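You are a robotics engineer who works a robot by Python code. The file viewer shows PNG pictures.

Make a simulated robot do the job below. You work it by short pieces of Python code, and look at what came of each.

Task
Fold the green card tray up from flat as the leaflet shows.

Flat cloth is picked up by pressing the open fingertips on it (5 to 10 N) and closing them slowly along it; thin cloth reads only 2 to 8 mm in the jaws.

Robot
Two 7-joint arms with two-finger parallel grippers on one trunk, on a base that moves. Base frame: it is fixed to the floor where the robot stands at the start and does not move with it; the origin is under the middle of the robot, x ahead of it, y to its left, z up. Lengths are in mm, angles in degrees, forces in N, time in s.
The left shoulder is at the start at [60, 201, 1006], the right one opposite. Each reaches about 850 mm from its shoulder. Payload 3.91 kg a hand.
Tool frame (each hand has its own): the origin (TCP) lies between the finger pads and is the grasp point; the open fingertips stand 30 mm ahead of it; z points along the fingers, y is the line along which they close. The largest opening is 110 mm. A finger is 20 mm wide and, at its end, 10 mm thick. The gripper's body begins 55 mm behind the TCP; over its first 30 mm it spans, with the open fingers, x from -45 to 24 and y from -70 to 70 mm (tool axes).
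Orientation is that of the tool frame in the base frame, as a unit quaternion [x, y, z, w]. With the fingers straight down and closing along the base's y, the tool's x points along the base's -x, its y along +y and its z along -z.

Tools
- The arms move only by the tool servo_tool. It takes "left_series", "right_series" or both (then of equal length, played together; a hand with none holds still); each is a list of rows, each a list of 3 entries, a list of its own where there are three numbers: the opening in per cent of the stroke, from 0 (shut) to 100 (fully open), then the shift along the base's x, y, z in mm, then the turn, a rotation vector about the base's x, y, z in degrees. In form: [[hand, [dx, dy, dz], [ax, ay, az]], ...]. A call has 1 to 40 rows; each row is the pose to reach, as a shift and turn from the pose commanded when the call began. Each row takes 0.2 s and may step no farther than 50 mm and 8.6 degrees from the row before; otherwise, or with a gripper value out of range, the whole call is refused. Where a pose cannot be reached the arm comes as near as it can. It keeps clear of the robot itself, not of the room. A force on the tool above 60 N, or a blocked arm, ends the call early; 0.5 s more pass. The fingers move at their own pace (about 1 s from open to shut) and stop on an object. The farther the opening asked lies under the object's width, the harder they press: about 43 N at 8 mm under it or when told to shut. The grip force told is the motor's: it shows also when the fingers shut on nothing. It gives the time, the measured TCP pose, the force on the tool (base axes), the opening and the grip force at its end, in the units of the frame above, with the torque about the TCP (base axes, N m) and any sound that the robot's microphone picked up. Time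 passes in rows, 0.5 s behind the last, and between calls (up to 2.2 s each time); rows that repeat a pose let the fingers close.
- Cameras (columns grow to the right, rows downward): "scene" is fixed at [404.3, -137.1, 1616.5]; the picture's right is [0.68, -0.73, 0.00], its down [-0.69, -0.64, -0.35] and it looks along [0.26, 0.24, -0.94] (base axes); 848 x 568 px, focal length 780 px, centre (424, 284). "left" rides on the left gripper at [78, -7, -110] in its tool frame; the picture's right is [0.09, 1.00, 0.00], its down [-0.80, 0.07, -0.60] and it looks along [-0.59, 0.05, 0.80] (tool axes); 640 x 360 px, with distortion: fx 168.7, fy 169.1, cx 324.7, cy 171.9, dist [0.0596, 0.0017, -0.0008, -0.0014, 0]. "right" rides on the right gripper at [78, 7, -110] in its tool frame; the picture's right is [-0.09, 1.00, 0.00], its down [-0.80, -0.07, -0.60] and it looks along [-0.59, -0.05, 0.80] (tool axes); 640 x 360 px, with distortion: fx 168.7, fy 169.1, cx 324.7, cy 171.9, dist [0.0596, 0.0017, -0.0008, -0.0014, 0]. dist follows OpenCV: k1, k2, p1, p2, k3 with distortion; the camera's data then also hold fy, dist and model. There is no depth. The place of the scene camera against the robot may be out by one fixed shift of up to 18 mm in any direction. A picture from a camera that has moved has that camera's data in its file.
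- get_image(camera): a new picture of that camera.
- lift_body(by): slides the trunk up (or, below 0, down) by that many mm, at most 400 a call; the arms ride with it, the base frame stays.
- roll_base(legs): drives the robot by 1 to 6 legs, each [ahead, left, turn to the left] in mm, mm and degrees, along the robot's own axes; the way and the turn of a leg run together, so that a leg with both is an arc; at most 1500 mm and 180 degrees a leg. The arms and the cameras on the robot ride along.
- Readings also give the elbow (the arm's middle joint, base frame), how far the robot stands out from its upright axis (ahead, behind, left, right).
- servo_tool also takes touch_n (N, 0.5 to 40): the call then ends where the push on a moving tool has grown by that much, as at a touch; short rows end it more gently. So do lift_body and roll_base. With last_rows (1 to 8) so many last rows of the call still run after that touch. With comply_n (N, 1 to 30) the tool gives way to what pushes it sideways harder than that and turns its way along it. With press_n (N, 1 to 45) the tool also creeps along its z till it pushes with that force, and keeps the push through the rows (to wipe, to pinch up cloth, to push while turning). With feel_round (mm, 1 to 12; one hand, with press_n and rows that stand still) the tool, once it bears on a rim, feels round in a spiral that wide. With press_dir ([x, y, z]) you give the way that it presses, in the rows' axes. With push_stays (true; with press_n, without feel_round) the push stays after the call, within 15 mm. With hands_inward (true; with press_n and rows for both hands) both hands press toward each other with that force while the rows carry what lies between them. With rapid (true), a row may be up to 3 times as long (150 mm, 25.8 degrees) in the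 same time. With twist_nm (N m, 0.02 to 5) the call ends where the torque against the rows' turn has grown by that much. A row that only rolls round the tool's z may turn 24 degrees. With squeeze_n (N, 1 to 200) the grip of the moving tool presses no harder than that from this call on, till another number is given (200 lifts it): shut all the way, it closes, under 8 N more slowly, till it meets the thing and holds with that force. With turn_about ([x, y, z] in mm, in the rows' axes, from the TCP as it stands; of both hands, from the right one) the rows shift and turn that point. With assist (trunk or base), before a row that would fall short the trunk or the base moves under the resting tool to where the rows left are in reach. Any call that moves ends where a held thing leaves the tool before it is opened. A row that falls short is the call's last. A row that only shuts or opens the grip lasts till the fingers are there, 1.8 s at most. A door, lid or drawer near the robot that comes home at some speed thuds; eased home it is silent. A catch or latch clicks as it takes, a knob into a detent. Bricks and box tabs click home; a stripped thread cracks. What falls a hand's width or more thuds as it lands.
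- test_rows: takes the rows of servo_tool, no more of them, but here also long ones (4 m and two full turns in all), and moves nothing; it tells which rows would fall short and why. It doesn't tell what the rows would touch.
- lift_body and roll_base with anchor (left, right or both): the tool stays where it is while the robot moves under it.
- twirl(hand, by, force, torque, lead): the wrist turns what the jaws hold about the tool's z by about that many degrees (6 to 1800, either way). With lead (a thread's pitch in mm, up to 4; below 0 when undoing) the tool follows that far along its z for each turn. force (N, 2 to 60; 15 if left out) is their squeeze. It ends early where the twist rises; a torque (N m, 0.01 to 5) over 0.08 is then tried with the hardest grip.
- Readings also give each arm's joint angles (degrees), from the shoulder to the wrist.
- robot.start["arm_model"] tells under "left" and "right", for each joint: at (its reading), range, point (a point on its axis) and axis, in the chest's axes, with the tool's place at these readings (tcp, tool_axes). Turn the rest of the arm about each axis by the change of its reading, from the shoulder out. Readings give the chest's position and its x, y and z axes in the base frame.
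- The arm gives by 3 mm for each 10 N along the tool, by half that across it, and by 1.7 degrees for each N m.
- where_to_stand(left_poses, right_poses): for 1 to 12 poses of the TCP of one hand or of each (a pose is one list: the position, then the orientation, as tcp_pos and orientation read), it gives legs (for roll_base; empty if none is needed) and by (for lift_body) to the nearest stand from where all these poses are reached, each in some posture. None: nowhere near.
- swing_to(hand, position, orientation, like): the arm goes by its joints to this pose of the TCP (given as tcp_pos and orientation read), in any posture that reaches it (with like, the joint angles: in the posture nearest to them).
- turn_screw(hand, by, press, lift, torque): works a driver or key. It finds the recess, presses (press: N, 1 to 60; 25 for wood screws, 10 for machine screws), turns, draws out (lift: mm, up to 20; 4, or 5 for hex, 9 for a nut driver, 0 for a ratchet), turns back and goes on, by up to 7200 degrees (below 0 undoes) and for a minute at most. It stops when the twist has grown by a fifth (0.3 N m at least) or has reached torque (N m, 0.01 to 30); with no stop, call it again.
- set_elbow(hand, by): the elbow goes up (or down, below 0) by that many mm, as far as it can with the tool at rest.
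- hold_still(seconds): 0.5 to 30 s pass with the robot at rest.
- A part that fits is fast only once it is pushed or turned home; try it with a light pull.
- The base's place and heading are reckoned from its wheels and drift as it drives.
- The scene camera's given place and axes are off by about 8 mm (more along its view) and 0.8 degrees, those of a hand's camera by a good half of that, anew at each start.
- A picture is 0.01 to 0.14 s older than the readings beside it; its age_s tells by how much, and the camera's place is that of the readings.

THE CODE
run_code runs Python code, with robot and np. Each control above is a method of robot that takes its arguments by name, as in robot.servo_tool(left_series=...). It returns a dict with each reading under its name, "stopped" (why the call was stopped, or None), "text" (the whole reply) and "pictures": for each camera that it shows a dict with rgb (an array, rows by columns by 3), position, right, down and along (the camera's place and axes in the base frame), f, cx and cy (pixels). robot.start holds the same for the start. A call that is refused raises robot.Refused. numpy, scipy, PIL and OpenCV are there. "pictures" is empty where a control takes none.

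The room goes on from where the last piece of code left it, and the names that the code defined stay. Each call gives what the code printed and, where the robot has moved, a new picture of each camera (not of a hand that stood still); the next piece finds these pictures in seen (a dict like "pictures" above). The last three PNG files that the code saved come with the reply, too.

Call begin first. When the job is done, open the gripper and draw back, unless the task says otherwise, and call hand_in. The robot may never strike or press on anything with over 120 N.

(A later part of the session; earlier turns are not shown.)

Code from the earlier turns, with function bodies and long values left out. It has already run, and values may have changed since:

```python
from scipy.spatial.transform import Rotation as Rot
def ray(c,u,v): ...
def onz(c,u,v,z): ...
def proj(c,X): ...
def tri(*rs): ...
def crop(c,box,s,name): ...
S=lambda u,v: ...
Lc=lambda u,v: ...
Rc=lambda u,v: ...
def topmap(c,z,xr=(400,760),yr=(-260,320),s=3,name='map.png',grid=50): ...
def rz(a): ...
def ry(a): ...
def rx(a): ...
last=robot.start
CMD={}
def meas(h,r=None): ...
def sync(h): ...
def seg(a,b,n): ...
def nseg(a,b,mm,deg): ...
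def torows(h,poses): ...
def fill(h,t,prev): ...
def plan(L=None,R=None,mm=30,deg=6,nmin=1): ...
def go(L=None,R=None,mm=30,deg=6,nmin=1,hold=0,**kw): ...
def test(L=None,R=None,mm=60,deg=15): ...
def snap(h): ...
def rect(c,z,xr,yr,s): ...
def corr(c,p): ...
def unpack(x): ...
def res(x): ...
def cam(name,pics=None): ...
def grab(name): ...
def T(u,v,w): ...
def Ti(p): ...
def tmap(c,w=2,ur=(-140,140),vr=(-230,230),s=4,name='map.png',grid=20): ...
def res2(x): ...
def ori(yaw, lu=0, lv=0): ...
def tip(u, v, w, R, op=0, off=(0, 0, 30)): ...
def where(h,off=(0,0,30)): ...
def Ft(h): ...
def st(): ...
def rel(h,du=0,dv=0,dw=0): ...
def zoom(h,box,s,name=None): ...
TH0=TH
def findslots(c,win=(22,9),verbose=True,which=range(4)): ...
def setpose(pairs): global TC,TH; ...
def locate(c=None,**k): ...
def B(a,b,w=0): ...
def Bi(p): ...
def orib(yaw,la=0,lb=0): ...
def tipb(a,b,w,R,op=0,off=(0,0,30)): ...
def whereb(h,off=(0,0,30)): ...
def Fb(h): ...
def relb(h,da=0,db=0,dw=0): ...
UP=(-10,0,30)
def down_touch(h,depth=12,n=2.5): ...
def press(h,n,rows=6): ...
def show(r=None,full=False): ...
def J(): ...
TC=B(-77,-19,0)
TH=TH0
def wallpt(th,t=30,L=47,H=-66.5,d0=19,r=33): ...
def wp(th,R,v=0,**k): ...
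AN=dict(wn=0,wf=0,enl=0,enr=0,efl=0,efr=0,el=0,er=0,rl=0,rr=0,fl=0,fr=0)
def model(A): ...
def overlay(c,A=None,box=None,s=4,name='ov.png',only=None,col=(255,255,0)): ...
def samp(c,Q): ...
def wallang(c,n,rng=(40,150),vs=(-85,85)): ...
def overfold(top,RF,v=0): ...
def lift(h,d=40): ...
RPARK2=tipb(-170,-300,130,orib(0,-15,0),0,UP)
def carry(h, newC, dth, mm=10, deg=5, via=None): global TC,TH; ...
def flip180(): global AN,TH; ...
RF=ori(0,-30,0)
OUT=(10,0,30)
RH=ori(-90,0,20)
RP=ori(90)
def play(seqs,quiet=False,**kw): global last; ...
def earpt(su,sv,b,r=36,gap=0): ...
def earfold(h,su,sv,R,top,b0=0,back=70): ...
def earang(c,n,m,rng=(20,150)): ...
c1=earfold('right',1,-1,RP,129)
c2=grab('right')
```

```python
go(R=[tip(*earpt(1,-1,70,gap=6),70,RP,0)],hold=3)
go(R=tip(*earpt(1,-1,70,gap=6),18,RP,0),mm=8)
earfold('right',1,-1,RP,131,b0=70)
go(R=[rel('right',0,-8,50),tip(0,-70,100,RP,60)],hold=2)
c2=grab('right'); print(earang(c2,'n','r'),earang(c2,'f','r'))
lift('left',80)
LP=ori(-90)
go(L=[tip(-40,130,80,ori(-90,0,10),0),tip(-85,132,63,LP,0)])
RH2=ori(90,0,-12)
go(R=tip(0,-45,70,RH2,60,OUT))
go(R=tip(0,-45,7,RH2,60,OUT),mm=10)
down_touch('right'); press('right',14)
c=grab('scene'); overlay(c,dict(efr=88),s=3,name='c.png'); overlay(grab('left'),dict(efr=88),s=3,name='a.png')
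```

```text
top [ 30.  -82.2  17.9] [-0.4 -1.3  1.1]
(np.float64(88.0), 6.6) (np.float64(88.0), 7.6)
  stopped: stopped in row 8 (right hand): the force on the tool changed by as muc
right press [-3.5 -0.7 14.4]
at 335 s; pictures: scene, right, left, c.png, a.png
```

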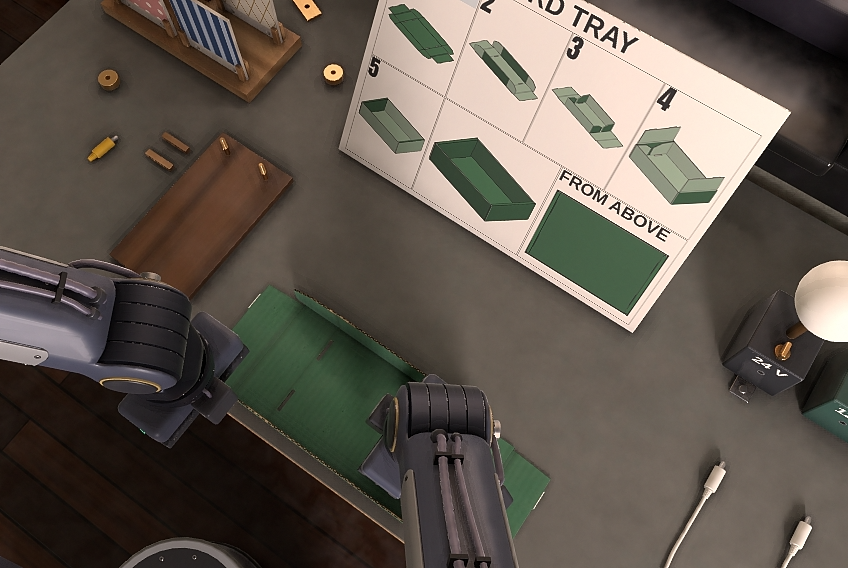

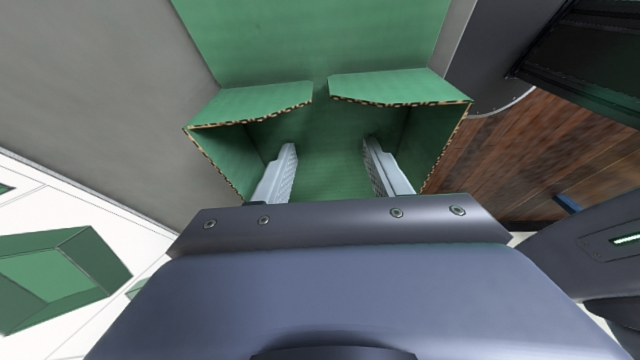

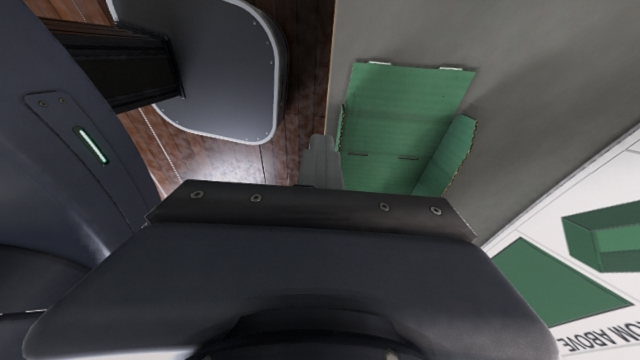

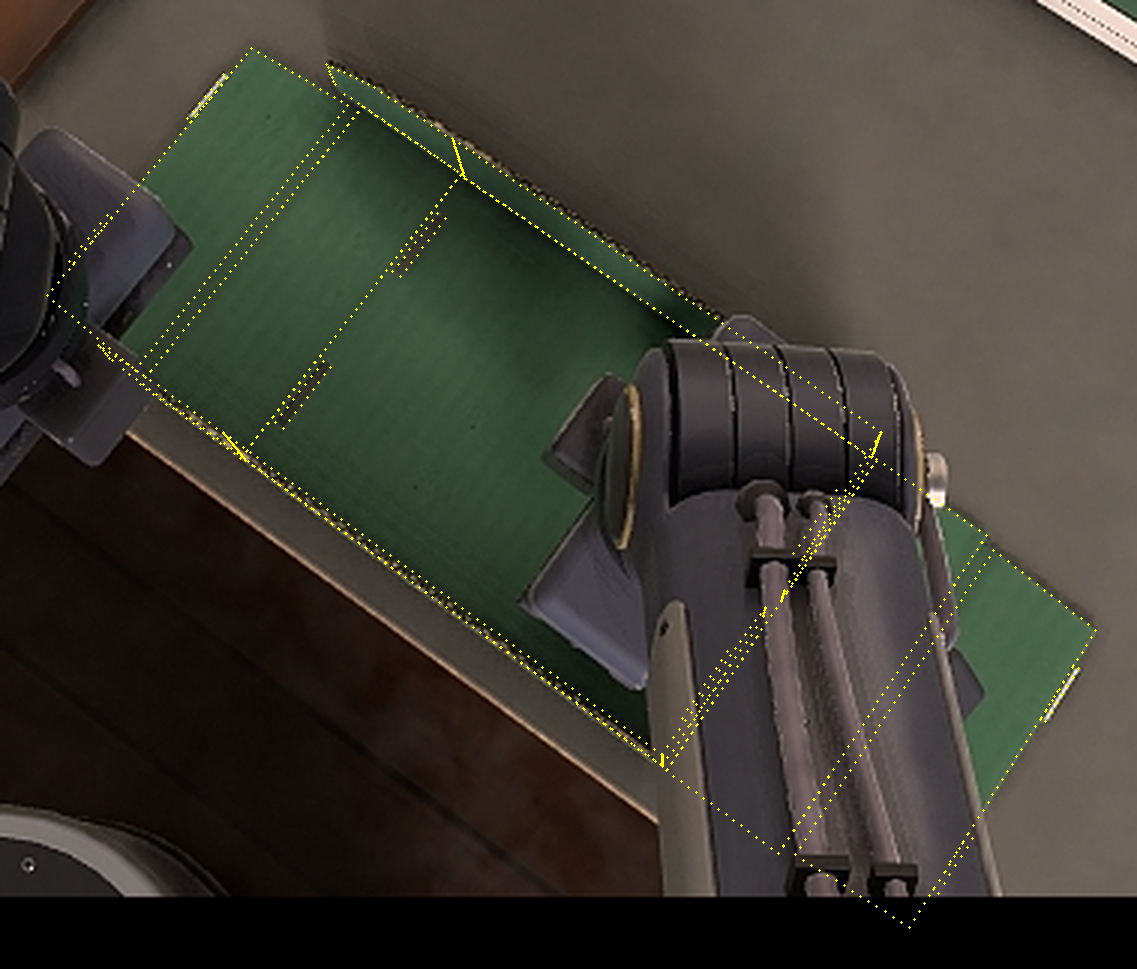

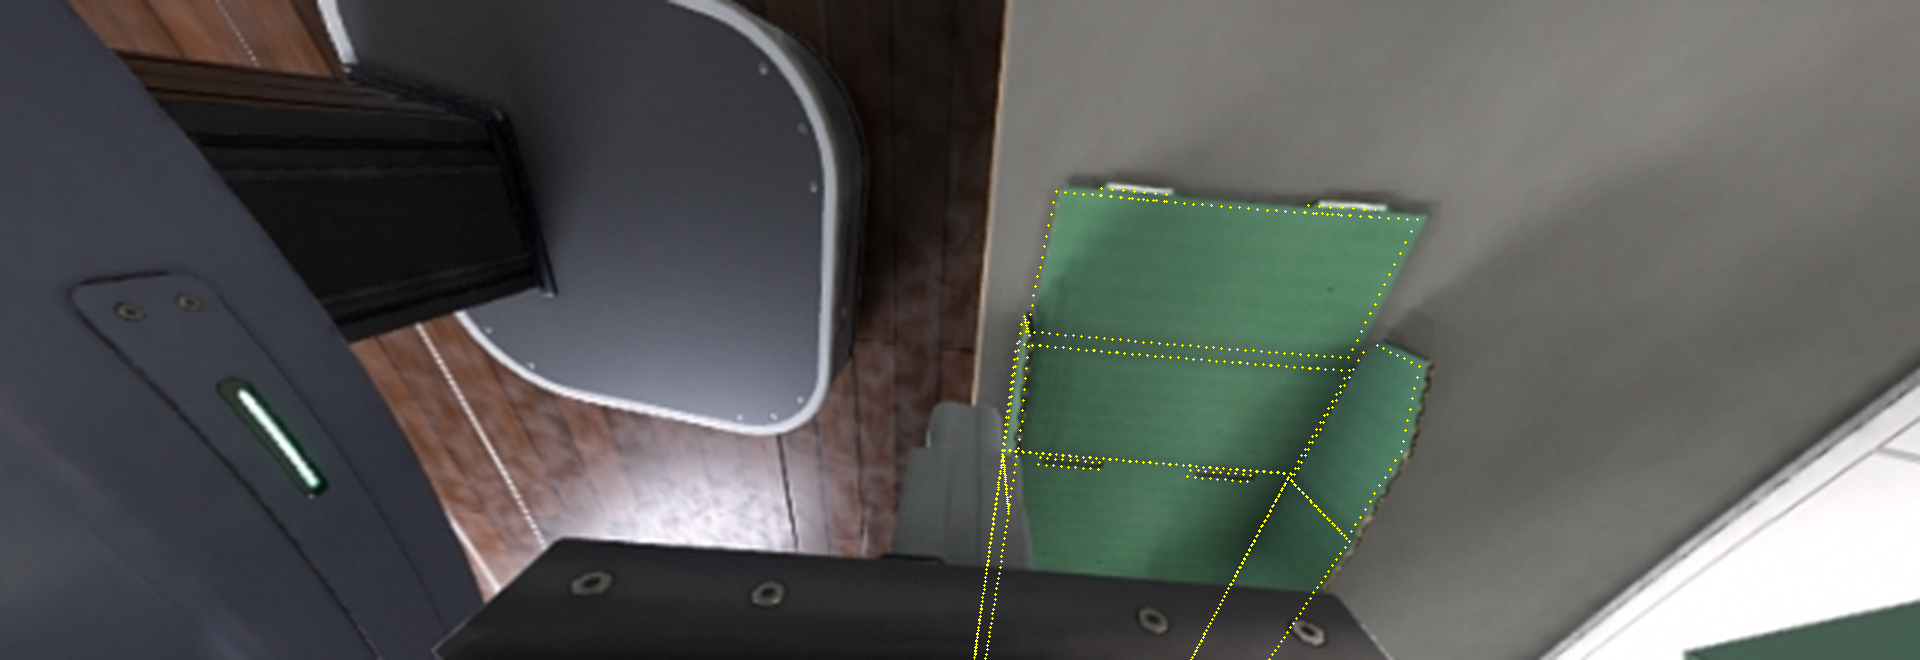

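```python
AN['enr']=88;AN['efr']=88
go(L=tip(-85,132,18,LP,0),mm=8,hold=1)
earfold('left',-1,1,LP,131)
go(L=[rel('left',0,8,45),tip(85,132,63,LP,0)],hold=1)
go(L=tip(85,132,18,LP,0),mm=8,hold=1)
earfold('left',1,1,LP,132)
go(L=[rel('left',0,8,50),tip(0,75,100,LP,60)],hold=3)
c2=grab('left'); print(earang(c2,'n','l'),earang(c2,'f','l'))
overlay(c2,dict(efl=90,enl=90),s=3,name='b.png')
```

```text
top [-30.5  81.5  17.9] [ 0.6  1.5 -0.1]
top [31.5 80.3 17.9] [-0.4  0.3 -0.3]
(np.float64(88.0), 5.0) (np.float64(84.0), 5.1)
at 361 s; pictures: scene, left, b.png
```

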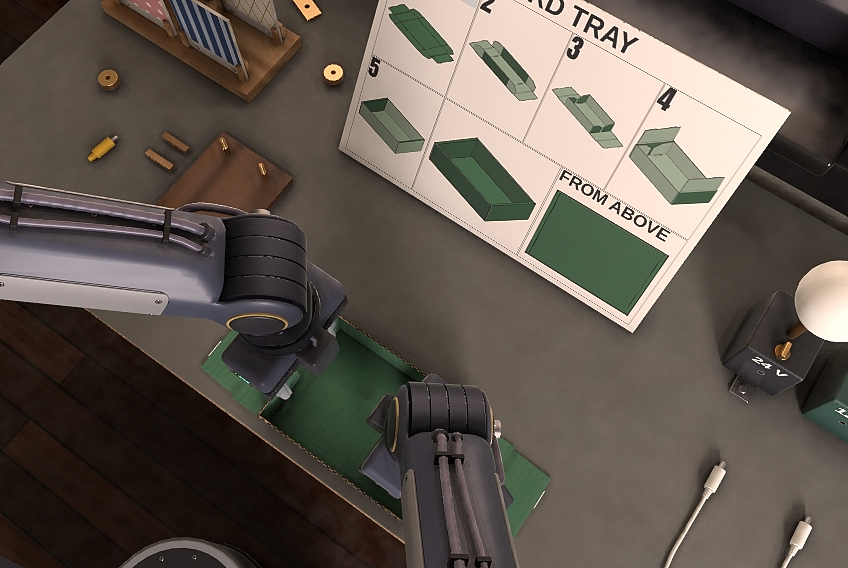

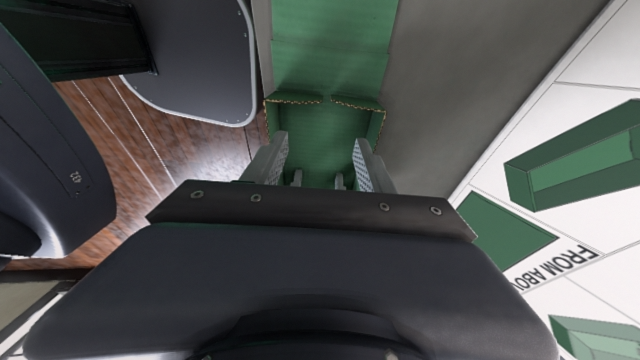

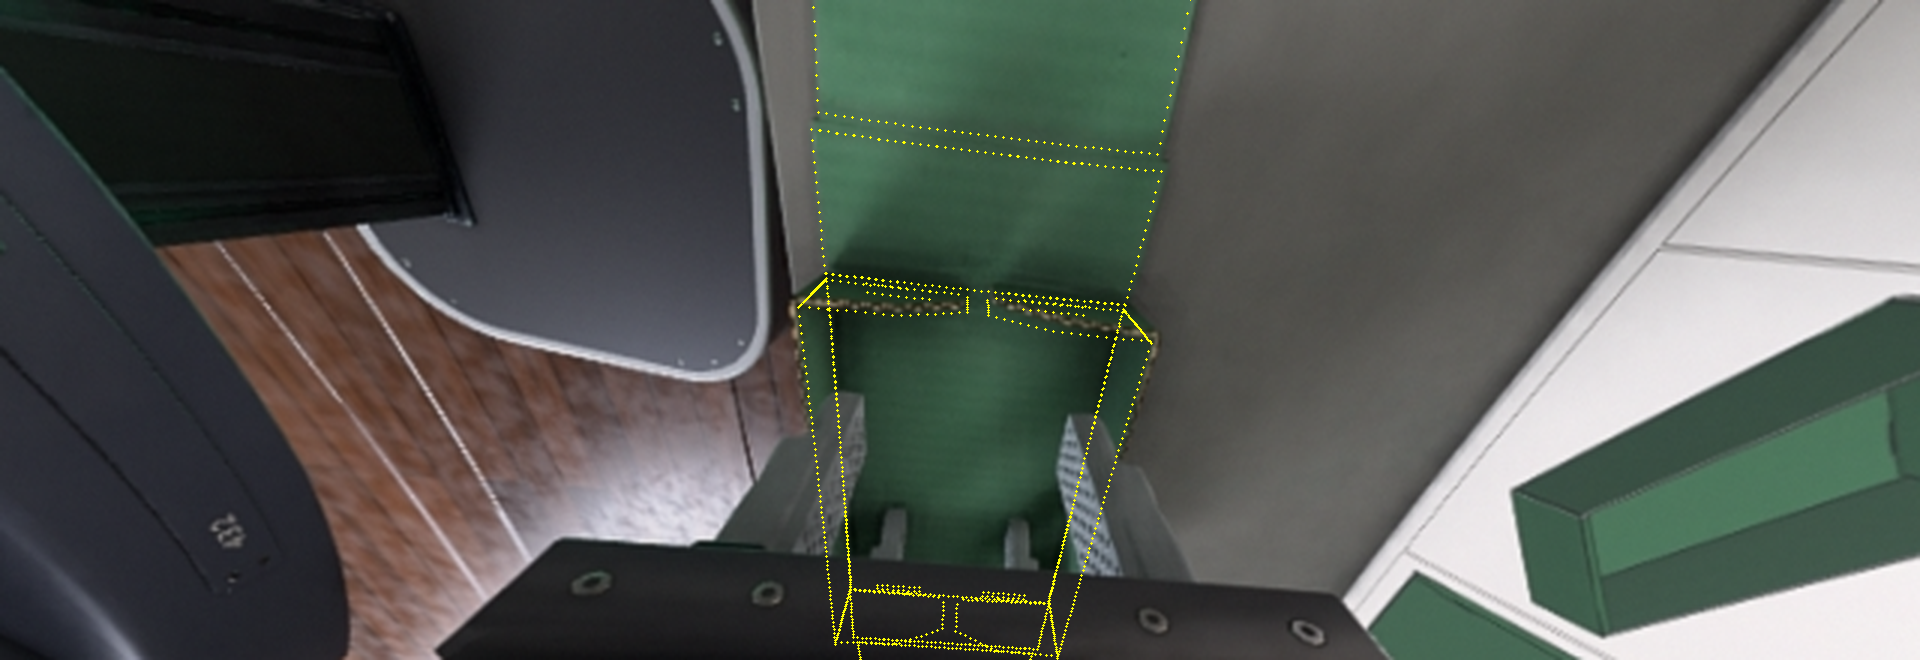

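```python
go(L=[tip(*earpt(1,1,70,gap=6),70,LP,0)],hold=3)
go(L=tip(*earpt(1,1,70,gap=6),18,LP,0),mm=8)
earfold('left',1,1,LP,133,b0=70)
go(L=[rel('left',0,8,50),tip(0,75,100,LP,60)],hold=3)
c2=grab('left'); print(earang(c2,'n','l'),earang(c2,'f','l'))
lift('right',90)
go(R=[tip(-40,-170,120,ori(45),0),RPARK2],L=[tip(0,150,120,ori(-45),30),tipb(-80,290,150,orib(-45),30)])
AN['enl']=88;AN['efl']=88
c=grab('scene'); print(wallang(c,'n'),wallang(c,'f')); overlay(c,s=4,name='c.png')
```

```text
top [28.4 80.4 17.9] [-1.2  0.2  0.8]
(np.float64(89.0), 6.6) (np.float64(92.0), 5.7)
(np.float64(87.0), 18.0) (np.float64(88.0), 15.3)
at 379 s; pictures: scene, right, left, c.png
```

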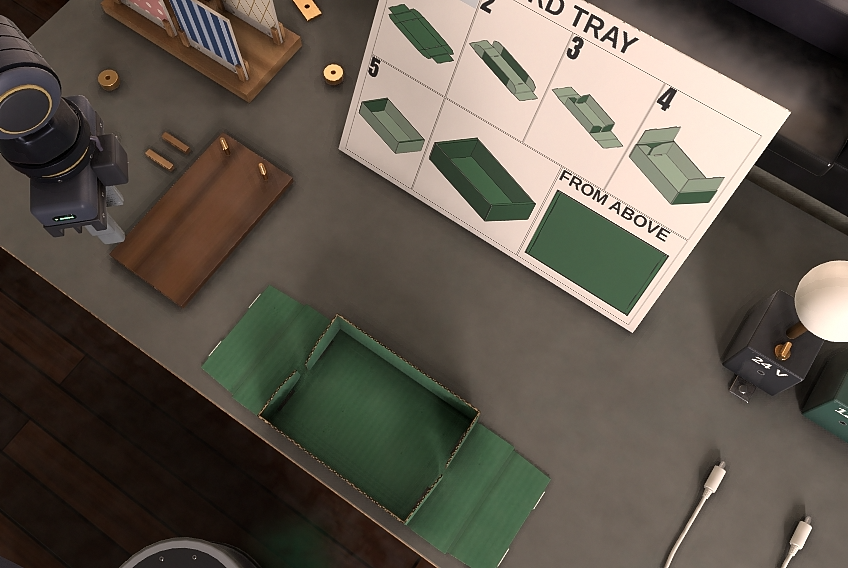

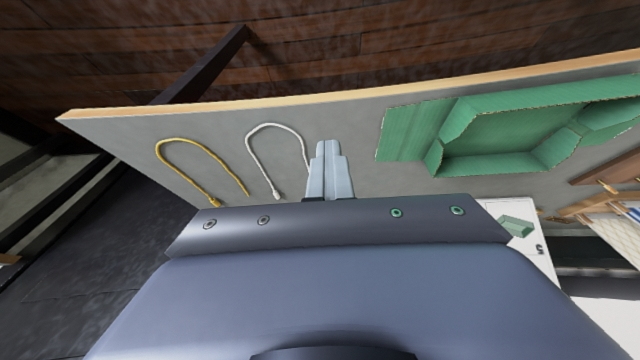

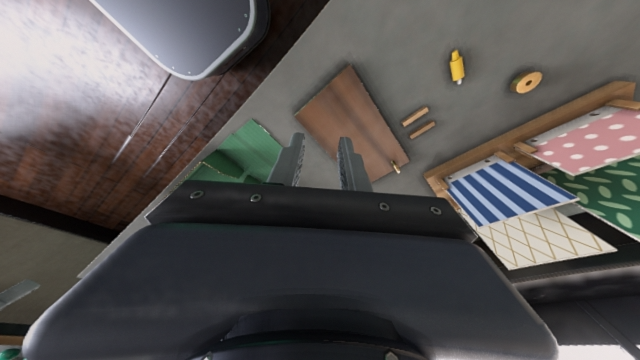

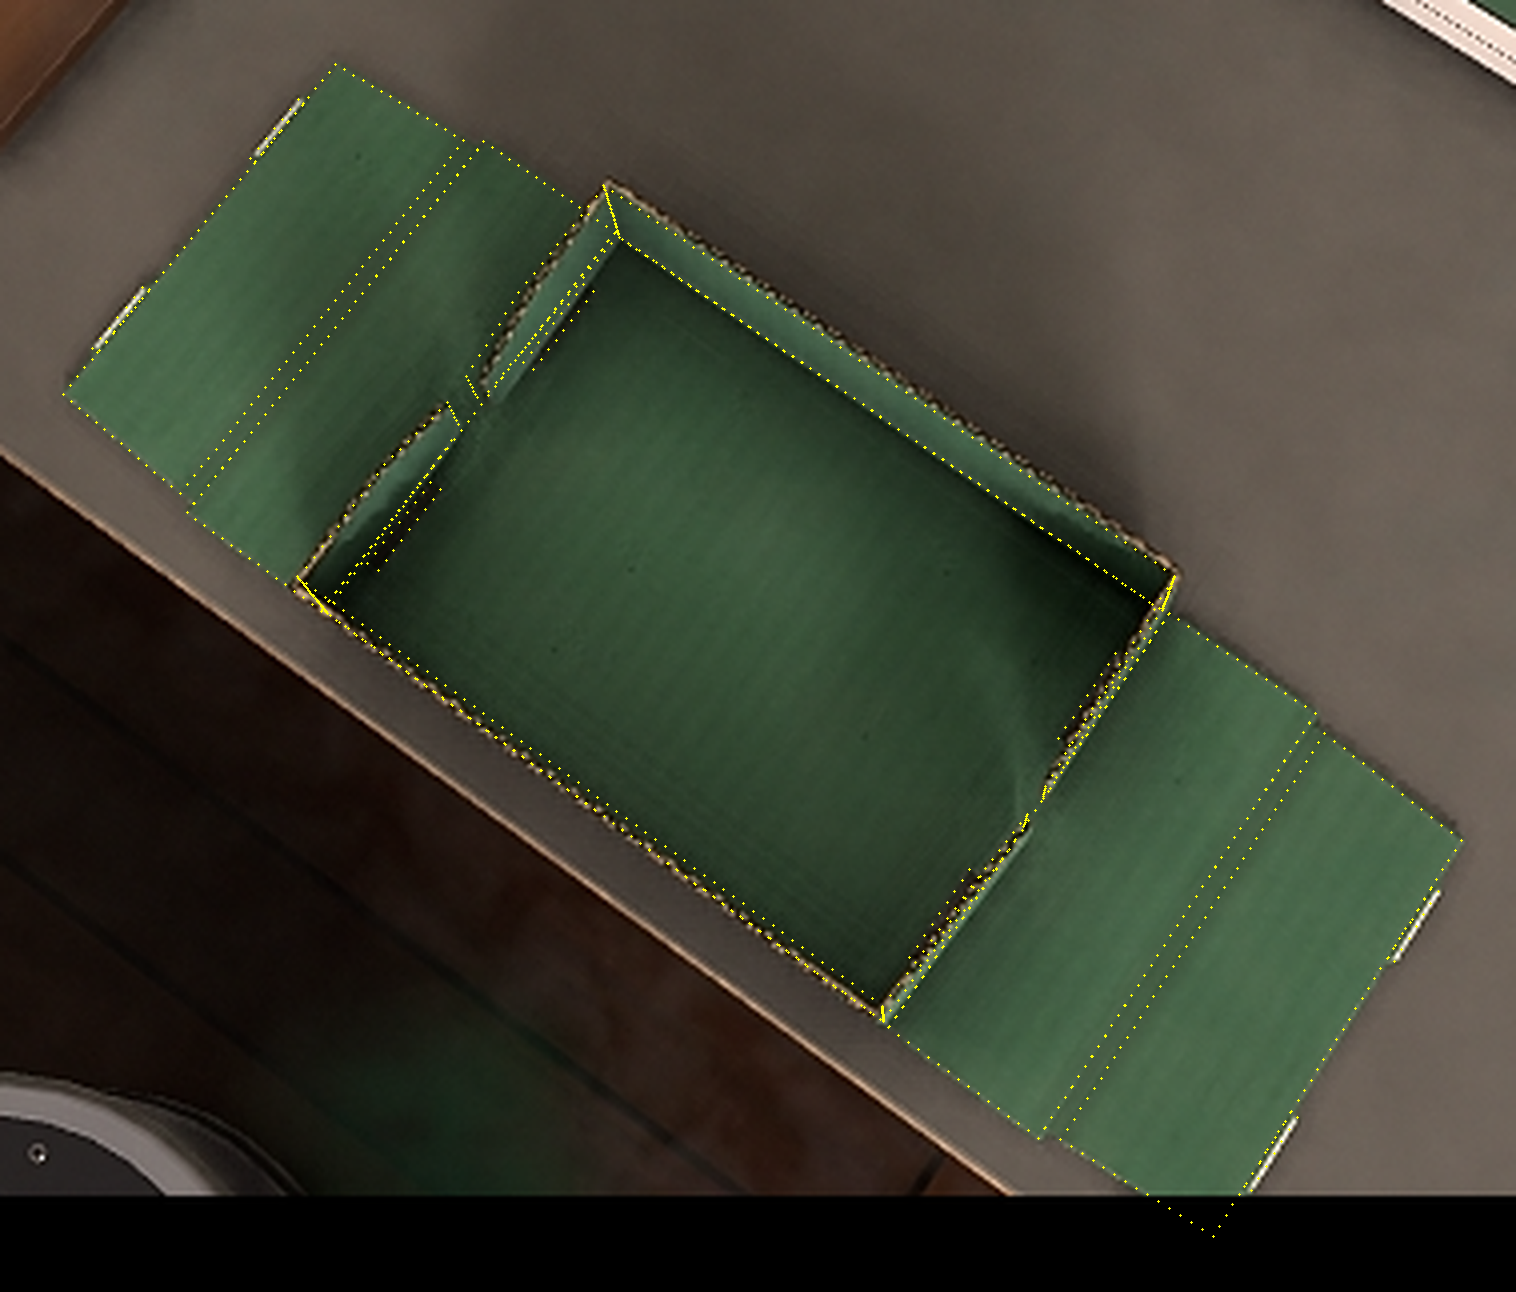

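```python
AN['wn']=89;AN['wf']=89
def fitrim(c,span=(5,5,2),verbose=True):
    global TC,TH
    v=np.linspace(-92,92,260); u=np.linspace(66,36,45)
    lines=[np.c_[np.full(260,s*68.0),v,np.full(260,48.2)] for s in(-1,1)]
    ears=[np.c_[su*u,np.full(45,sv*95.0),np.linspace(46.8,45.4,45)] for su in(-1,1) for sv in(-1,1)]
    def sc(Ls,du,dv,dt):
        t=0
        for Q in Ls:
            p=samp(c,Q@rz(dt).T+[du,dv,0]); t+=np.abs(np.diff(p[:,0])).sum()
        return t
    b=max((sc(lines,du,0,dt),du,dt) for du in np.arange(-span[0],span[0]+.1,.5) for dt in np.arange(-span[2],span[2]+.01,.2))
    b2=max((sc(ears,b[1],dv,b[2]),dv) for dv in np.arange(-span[1],span[1]+.1,.5))
    TC=T(b[1],b2[1],0); TH+=b[2]
    if verbose: print('fit',round(b[1],1),round(b2[1],1),round(b[2],1),'score',round(b[0]/518,1),round(b2[0]/176,1),'centre',Bi(TC),round(TH-TH0,1))
fitrim(c)
def pinch(h,su,yaw,v=0):
    K='L' if h=='left' else 'R'; R=ori(yaw)
    go(**{K:tip(su*67.5,v,75,R,30)},hold=1)
    go(**{K:tip(su*67.5,v,20,R,30)},mm=8)
    go(**{K:(None,None,0)},nmin=4,hold=4,squeeze_n=15); print('pinch',last[h+'_opening'],Fb(h))
def release(h):
    K='L' if h=='left' else 'R'
    go(**{K:(None,None,28)},nmin=3,hold=2); lift(h,70)
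go(L=tip(-60,120,110,ori(-70),30))
pinch('left',-1,-90)
carry('left',B(-47,-15),TH0+90-TH)
release('left')
go(L=tipb(-60,140,130,orib(0),60))
c=grab('scene'); fitrim(c); overlay(c,s=3,name='c.png')
```

```text
fit 0.0 -0.5 -0.2 score 18.5 15.4 centre [-77.5 -17.5   0. ] -0.4
pinch 1.5 [-0.3 -0.1  0.9]
carried None 1.5 [-0.8 -0.7  1.3]
fit -1.0 1.0 -0.4 score 16.6 15.4 centre [-48. -16.   0.] 89.6
at 399 s; pictures: scene, left, c.png
```

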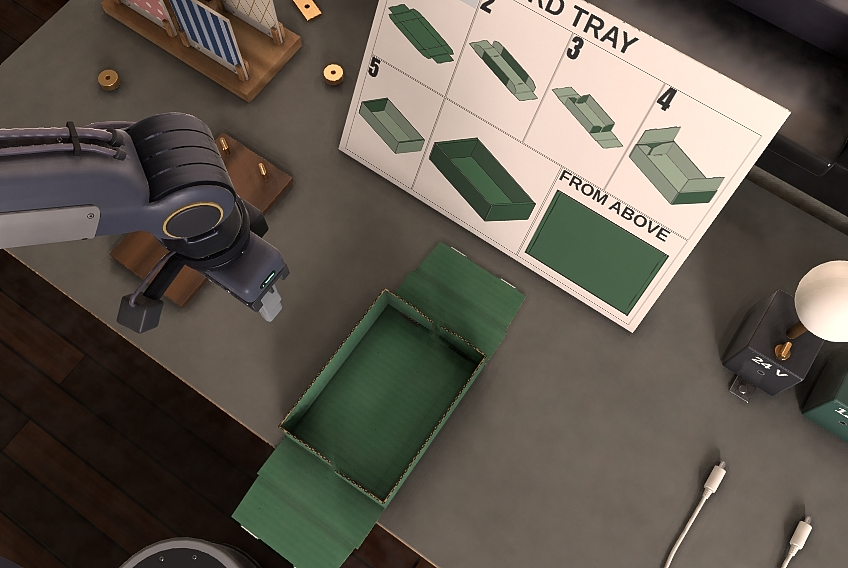

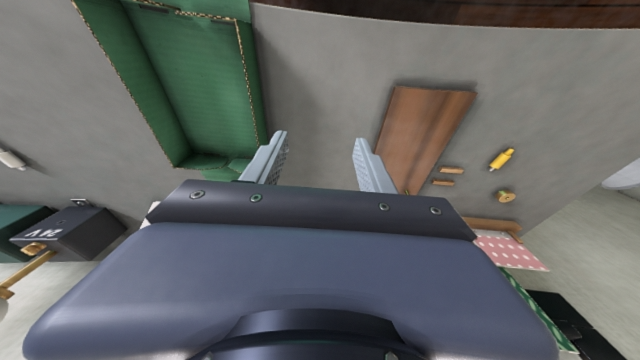

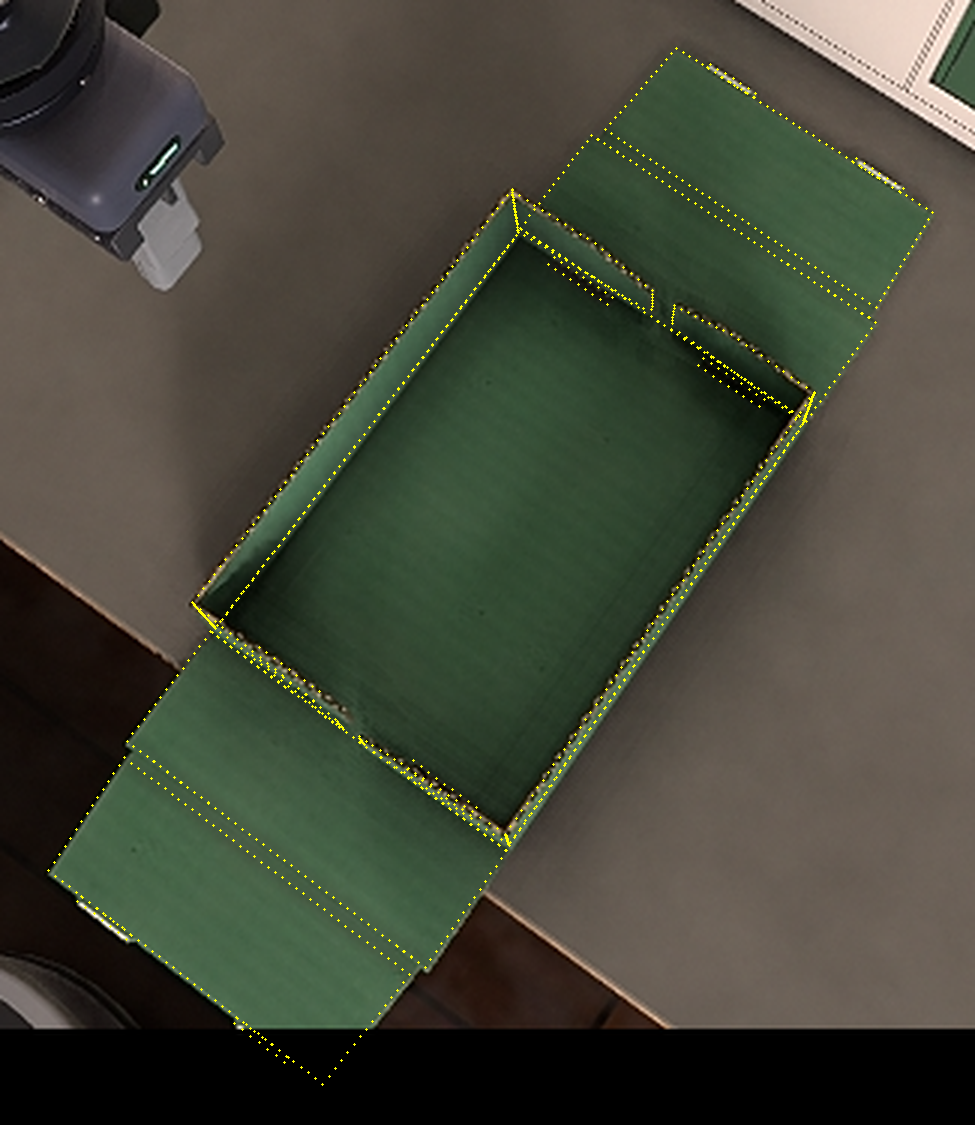

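```python
def endpt(th,t=30,L=98.5,d0=19,r=39):
    a=np.radians(th); tt=np.radians(t); thp=90-t
    if th<=thp:
        d=d0+(L-r-d0)*(th/thp)**1.6
        return np.array([L*np.cos(a)-d*np.sin(tt), L*np.sin(a)-d*np.cos(tt)])
    return np.array([r*np.cos(a)+1.6*np.sin(a), 1.6+r*np.sin(a)-1.6*np.cos(a)])
def ept(sv,x,w,R,op=0,off=UP,u=0): return tip(u,sv*(96+x),w,R,op,off)
sv=1
RE=ori(-90*sv,0,30*sv); RHE=ori(-90*sv,0,-20*sv)
print([endpt(t) for t in range(0,100,10)])
test(L=[tip(0,0,90,ori(-90*sv,0,-10*sv),60,UP),tip(0,0,2,RHE,60,UP)],R=[tipb(-250,-180,100,RE,0,UP),ept(sv,118,30,RE),ept(sv,108,-20,RE)]+[ept(sv,*endpt(t),RE) for t in range(0,100,15)])
```

```text
[array([ 89. , -16.5]), array([86.4, -1.3]), array([79.6, 11.2]), array([69.1, 21.2]), array([55.4, 28.5]), array([38.7, 32.8]), array([19.5, 33.8]), array([14.8, 37.7]), array([ 8.3, 39.7]), array([ 1.6, 40.6])]
right hand would fall short: row 8, 9, 10 (row 8: the arm would meet the robot's body; short by 34.0 mm and 0.0 degrees; another posture of the arm reaches the last pose; with assist the robot looks for a place from which the rows are in reach)
at 399 s; pictures: scene
```

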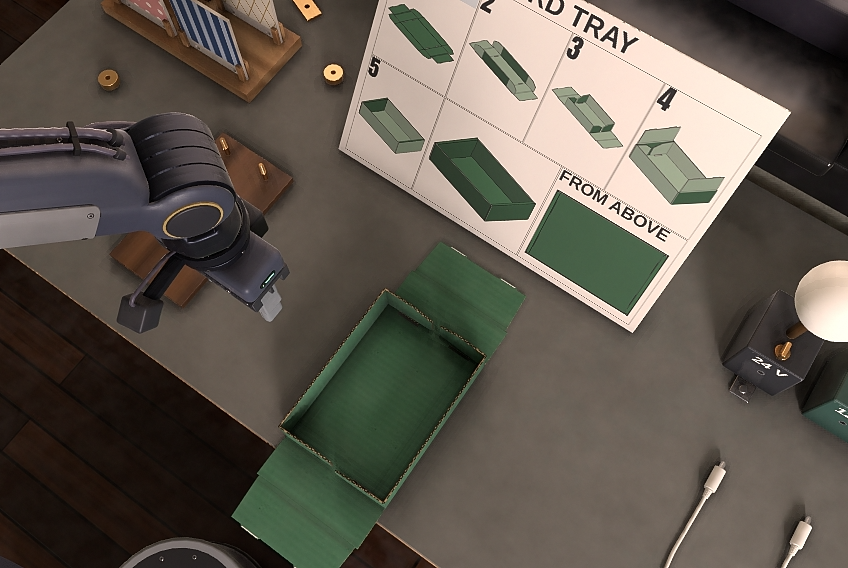

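```python
def endpose(sv,th,t0=18,u=0):
    t=t0+(30-t0)*np.clip((th-15)/35,0,1); a=np.radians(th); tt=np.radians(t); L=98.5; r=39; d0=20
    R=ori(-90*sv,0,t*sv)
    if th<=60:
        d=d0+(L-r-d0)*(th/60)**1.6
        q=np.array([L*np.cos(a)-d*np.sin(tt), L*np.sin(a)-d*np.cos(tt)])
    else: q=endpt(th)
    return ept(sv,*q,R,u=u)
for t0 in (20,16):
    R0_=ori(-90*sv,0,t0*sv)
    test(L=[tip(0,0,90,ori(-90*sv,0,-10*sv),60,UP),tip(0,0,2,RHE,60,UP)],R=[tipb(-235,-180,100,R0_,0,UP),ept(sv,108,30,R0_,u=-25),ept(sv,103,-20,R0_,u=-25)]+[endpose(sv,t,t0,-25) for t in range(0,100,15)])
```

```text
every row is in reach
every row is in reach
at 399 s; pictures: scene
```

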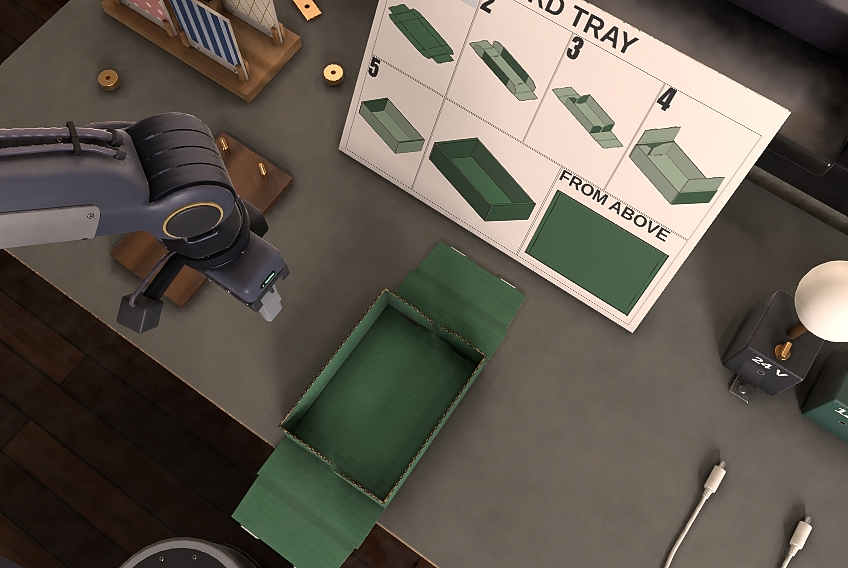

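```python
def endpose(sv,th,t0=22,u=-8,d0=28):
    t=t0+(30-t0)*np.clip((th-10)/30,0,1); a=np.radians(th); tt=np.radians(t); L=98.5; r=39
    R=ori(-90*sv,0,t*sv)
    if th<=60:
        d=d0+(L-r-d0)*(th/60)**1.6
        q=np.array([L*np.cos(a)-d*np.sin(tt), L*np.sin(a)-d*np.cos(tt)])
    else: q=endpt(th)
    return ept(sv,*q,R,u=u*sv)
def end_setup(sv):
    R0_=ori(-90*sv,0,22*sv); RHE=ori(-90*sv,0,-20*sv)
    Rw=[tipb(-235,-180,100,R0_,0,UP),ept(sv,106,30,R0_,u=-8*sv)]
    Lw=[tip(0,0,90,ori(-90*sv,0,-10*sv),60,UP),tip(0,0,50,RHE,60,UP)]
    r=test(L=Lw+[tip(0,0,2,RHE,60,UP)],R=Rw+[ept(sv,102,-15,R0_,u=-8*sv)]+[endpose(sv,t) for t in range(0,100,15)])
    if 'every row' not in r['text']: return False
    go(L=Lw,R=Rw)
    go(L=tip(0,0,7,RHE,60,UP),mm=10); down_touch('left'); press('left',16)
    go(R=[ept(sv,102,-15,R0_,u=-8*sv),ept(sv,92,-27,R0_,u=-8*sv)],mm=5,hold=1); return True
if end_setup(1):
    for th in (0,15,30,45):
        go(R=[endpose(1,max(th-7.5,0)),endpose(1,th)],mm=3,hold=2); print(th,where('right',UP),Ft('right'))
        if np.linalg.norm(Ft('right'))>8: break
```

```text
right hand would fall short: row 8 (row 8: the arm would meet the robot's body; short by 13.0 mm and 0.0 degrees; another posture of the arm reaches the last pose; with assist the robot looks for a place from which the rows are in reach)
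at 399 s; pictures: scene
```

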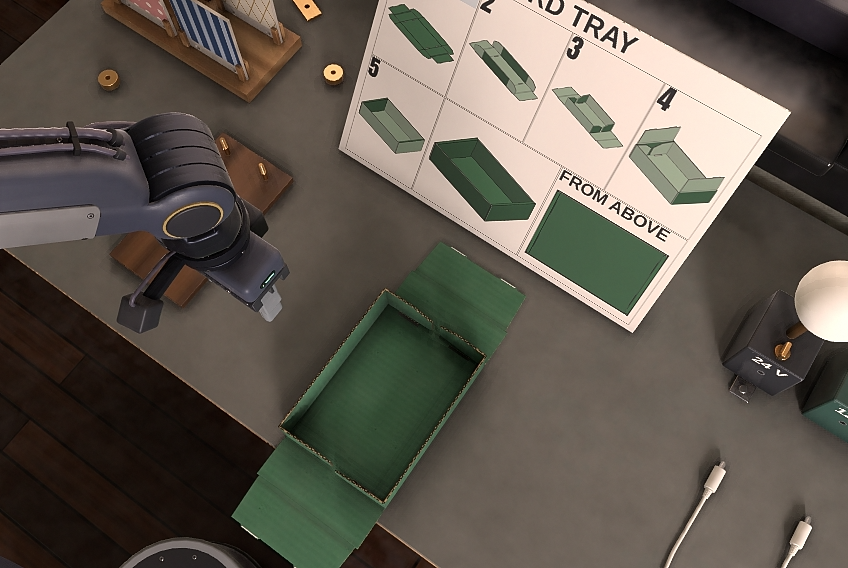

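```python
def end_setup(sv,t0=18):
    R0_=ori(-90*sv,0,t0*sv); RHE=ori(-90*sv,0,-20*sv)
    Rw=[ept(sv,85,60,R0_,u=-150*sv),ept(sv,98,-25,R0_,u=-110*sv)]
    Lw=[tip(0,0,90,ori(-90*sv,0,-10*sv),60,UP),tip(0,0,50,RHE,60,UP)]
    r=test(L=Lw+[tip(0,0,2,RHE,60,UP)],R=Rw+[ept(sv,98,-25,R0_,u=-8*sv)]+[endpose(sv,t,t0) for t in range(0,100,15)])
    if 'every row' not in r['text']: return False
    go(L=Lw,R=Rw)
    go(L=tip(0,0,7,RHE,60,UP),mm=10); down_touch('left'); press('left',16)
    go(R=[ept(sv,98,-25,R0_,u=-8*sv)],mm=8,hold=1); return True
def end_half(sv):
    for th in (0,15,30,45):
        go(R=[endpose(sv,max(th-7.5,0),18),endpose(sv,th,18)],mm=3,hold=2); print(th,where('right',UP),Ft('right'))
        if np.linalg.norm(Ft('right'))>8: break
if end_setup(1): end_half(1)
J()
```

```text
every row is in reach
  stopped: stopped in row 8 (left hand): the force on the tool changed by as much
left press [-4.4  1.8 16.9]
0 [ -9.  184.7 -26.1] [ 0.2 -0.   1. ]
15 [ -8.6 184.7  -4. ] [-1.8  5.8  0.9]
30 [ -9.6 165.9  16.5] [-0.5  2.6  1.7]
45 [ -7.8 147.8  28.2] [-2.  11.2  3.1]
JL [-13.  70.   7.  58. -17.  76.  35.] JR [ -35.   46.    4.  132. -111.   34.  134.]
at 418 s; pictures: scene, right, left
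```

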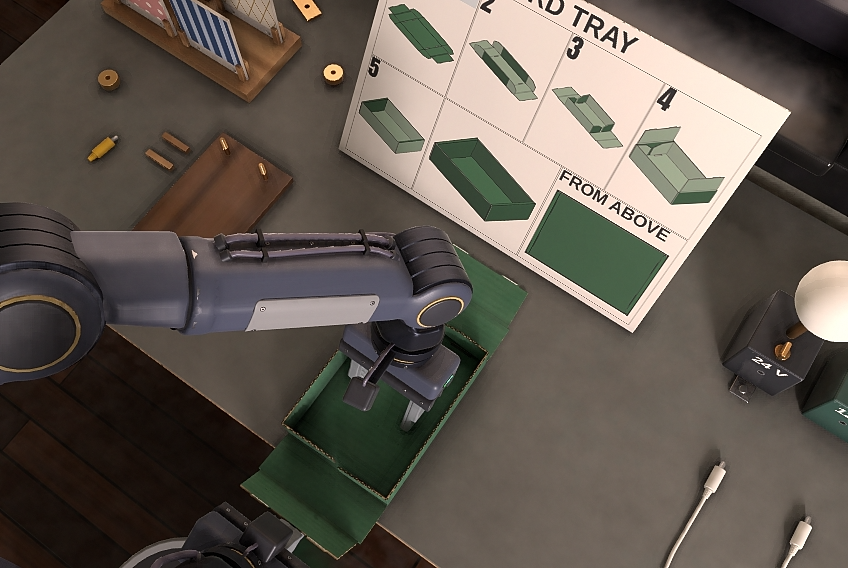

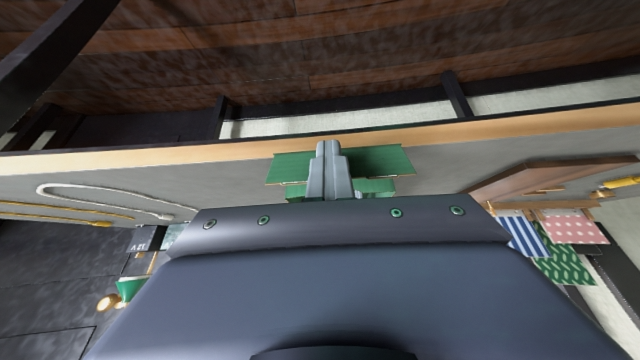

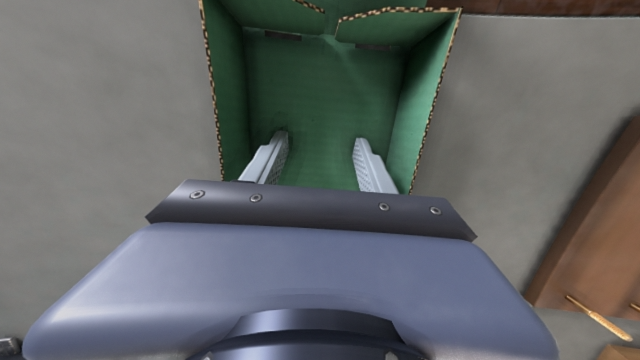

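```python
c=grab('scene'); fitrim(c,span=(5,8,2)); 
overlay(c,dict(el=0,rl=25,fl=25),box=(220,400,440,568),s=7,name='c.png')
overlay(grab('right'),dict(el=0,rl=25,fl=25),box=(220,110,460,215),s=7,name='b.png',only=['el','rl','fl'])
```

```text
fit 0.0 -5.0 0.2 score 14.1 12.1 centre [-43. -16.   0.] 89.8
at 418 s; pictures: c.png, b.png
```

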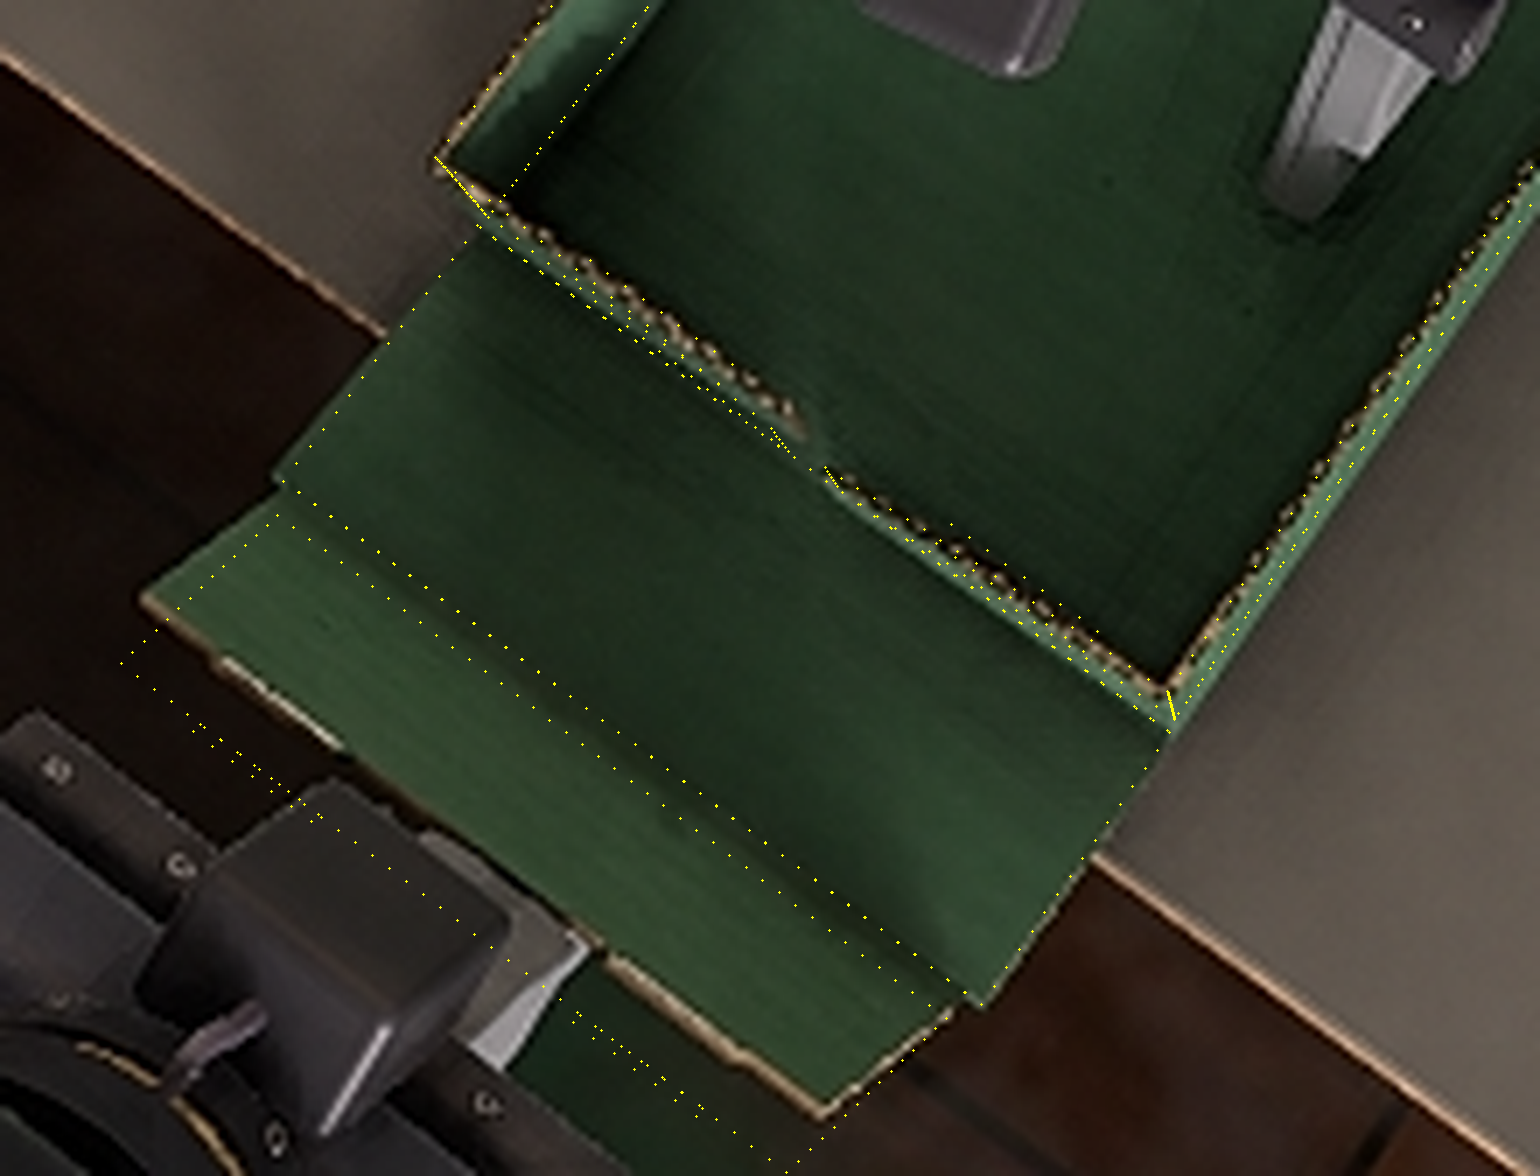

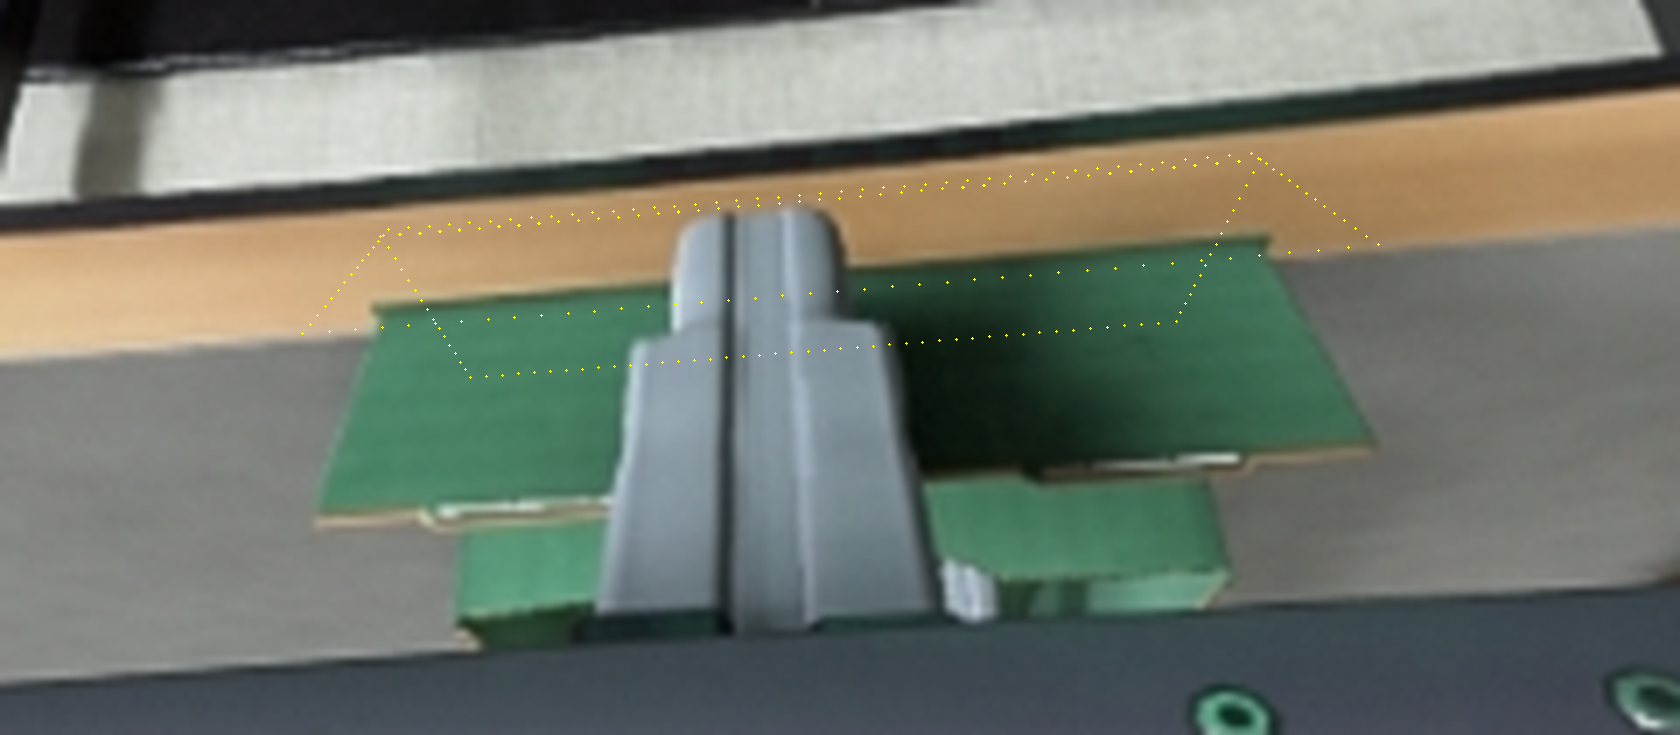

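```python
cr=grab('right')
Sx=lambda u,v:(220+u/7-.5,400+v/7-.5); Rx=lambda u,v:(220+u/7-.5,110+v/7-.5)
for n,a,b in [('E+',Sx(272,478),Rx(1270,237)),('E-',Sx(985,1003),Rx(372,305)),('F+',Sx(140,598),Rx(1378,443)),('F-',Sx(822,1117),Rx(317,520))]:
    Xp,e=tri(ray(c,*a),ray(cr,*b)); print(n,Ti(Xp)-[0,96,0],e)
print(where('right',UP)-[0,96,0],Ft('right'),last['right_moment'],Ft('left'),last['left_moment'])
```

```text
E+ [65.4 48.6 15.5] [0.1, 0.1]
E- [-68.   47.3  13.4] [0.3, 0.3]
F+ [59.9 72.3 58.1] [0.1, 0.1]
F- [-61.8  72.1  58. ] [0.5, 0.5]
[-7.3 56.8 28.2] [-2.  11.2  3.1] [-0.01, 0.33, 0.0] [ 0.2 -3.6 16.9] [0.18, -0.1, 0.0]
at 418 s; pictures: none, as the robot has not moved
```

```python
def endpt2(th,L=50.5,d=12):
    a=np.radians(th)
    if th<=60: return np.array([L*np.cos(a)+1.6*np.sin(a)-d*.5, 1.6+L*np.sin(a)-1.6*np.cos(a)-d*.866])
    r=L-d; return np.array([r*np.cos(a)+1.6*np.sin(a), 1.6+r*np.sin(a)-1.6*np.cos(a)])
RE=ori(-90,0,30)
go(R=[ept(1,64,28,RE,u=-8)],mm=2,hold=2); print(Ft('right'))
go(R=[ept(1,*endpt2(3),RE,u=-8)],mm=3,hold=2); print(where('right',UP)-[0,96,0],Ft('right'))
for th in (15,30,45,60,75):
    go(R=[ept(1,*endpt2(th-7),RE,u=-8),ept(1,*endpt2(th),RE,u=-8)],mm=2.5,hold=2); print(th,where('right',UP)-[0,96,0],Ft('right'))
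    if np.linalg.norm(Ft('right'))>8: break
```

```text
[0.2 0.8 1. ]
[-7.6 44.6 -7.2] [-0.7  0.8 -0.9]
15 [-9.3 43.9  2. ] [-0.2  0.7 -0.4]
30 [-7.6 40.1 15.3] [0.1 1.4 0.3]
45 [-8.6 31.5 26.5] [-0.3  0.5 -1.1]
60 [-8.4 20.8 34.1] [-0.5 -0.  -0.5]
75 [-7.1 11.8 38.7] [0.  1.7 0.1]
at 431 s; pictures: scene, right
```

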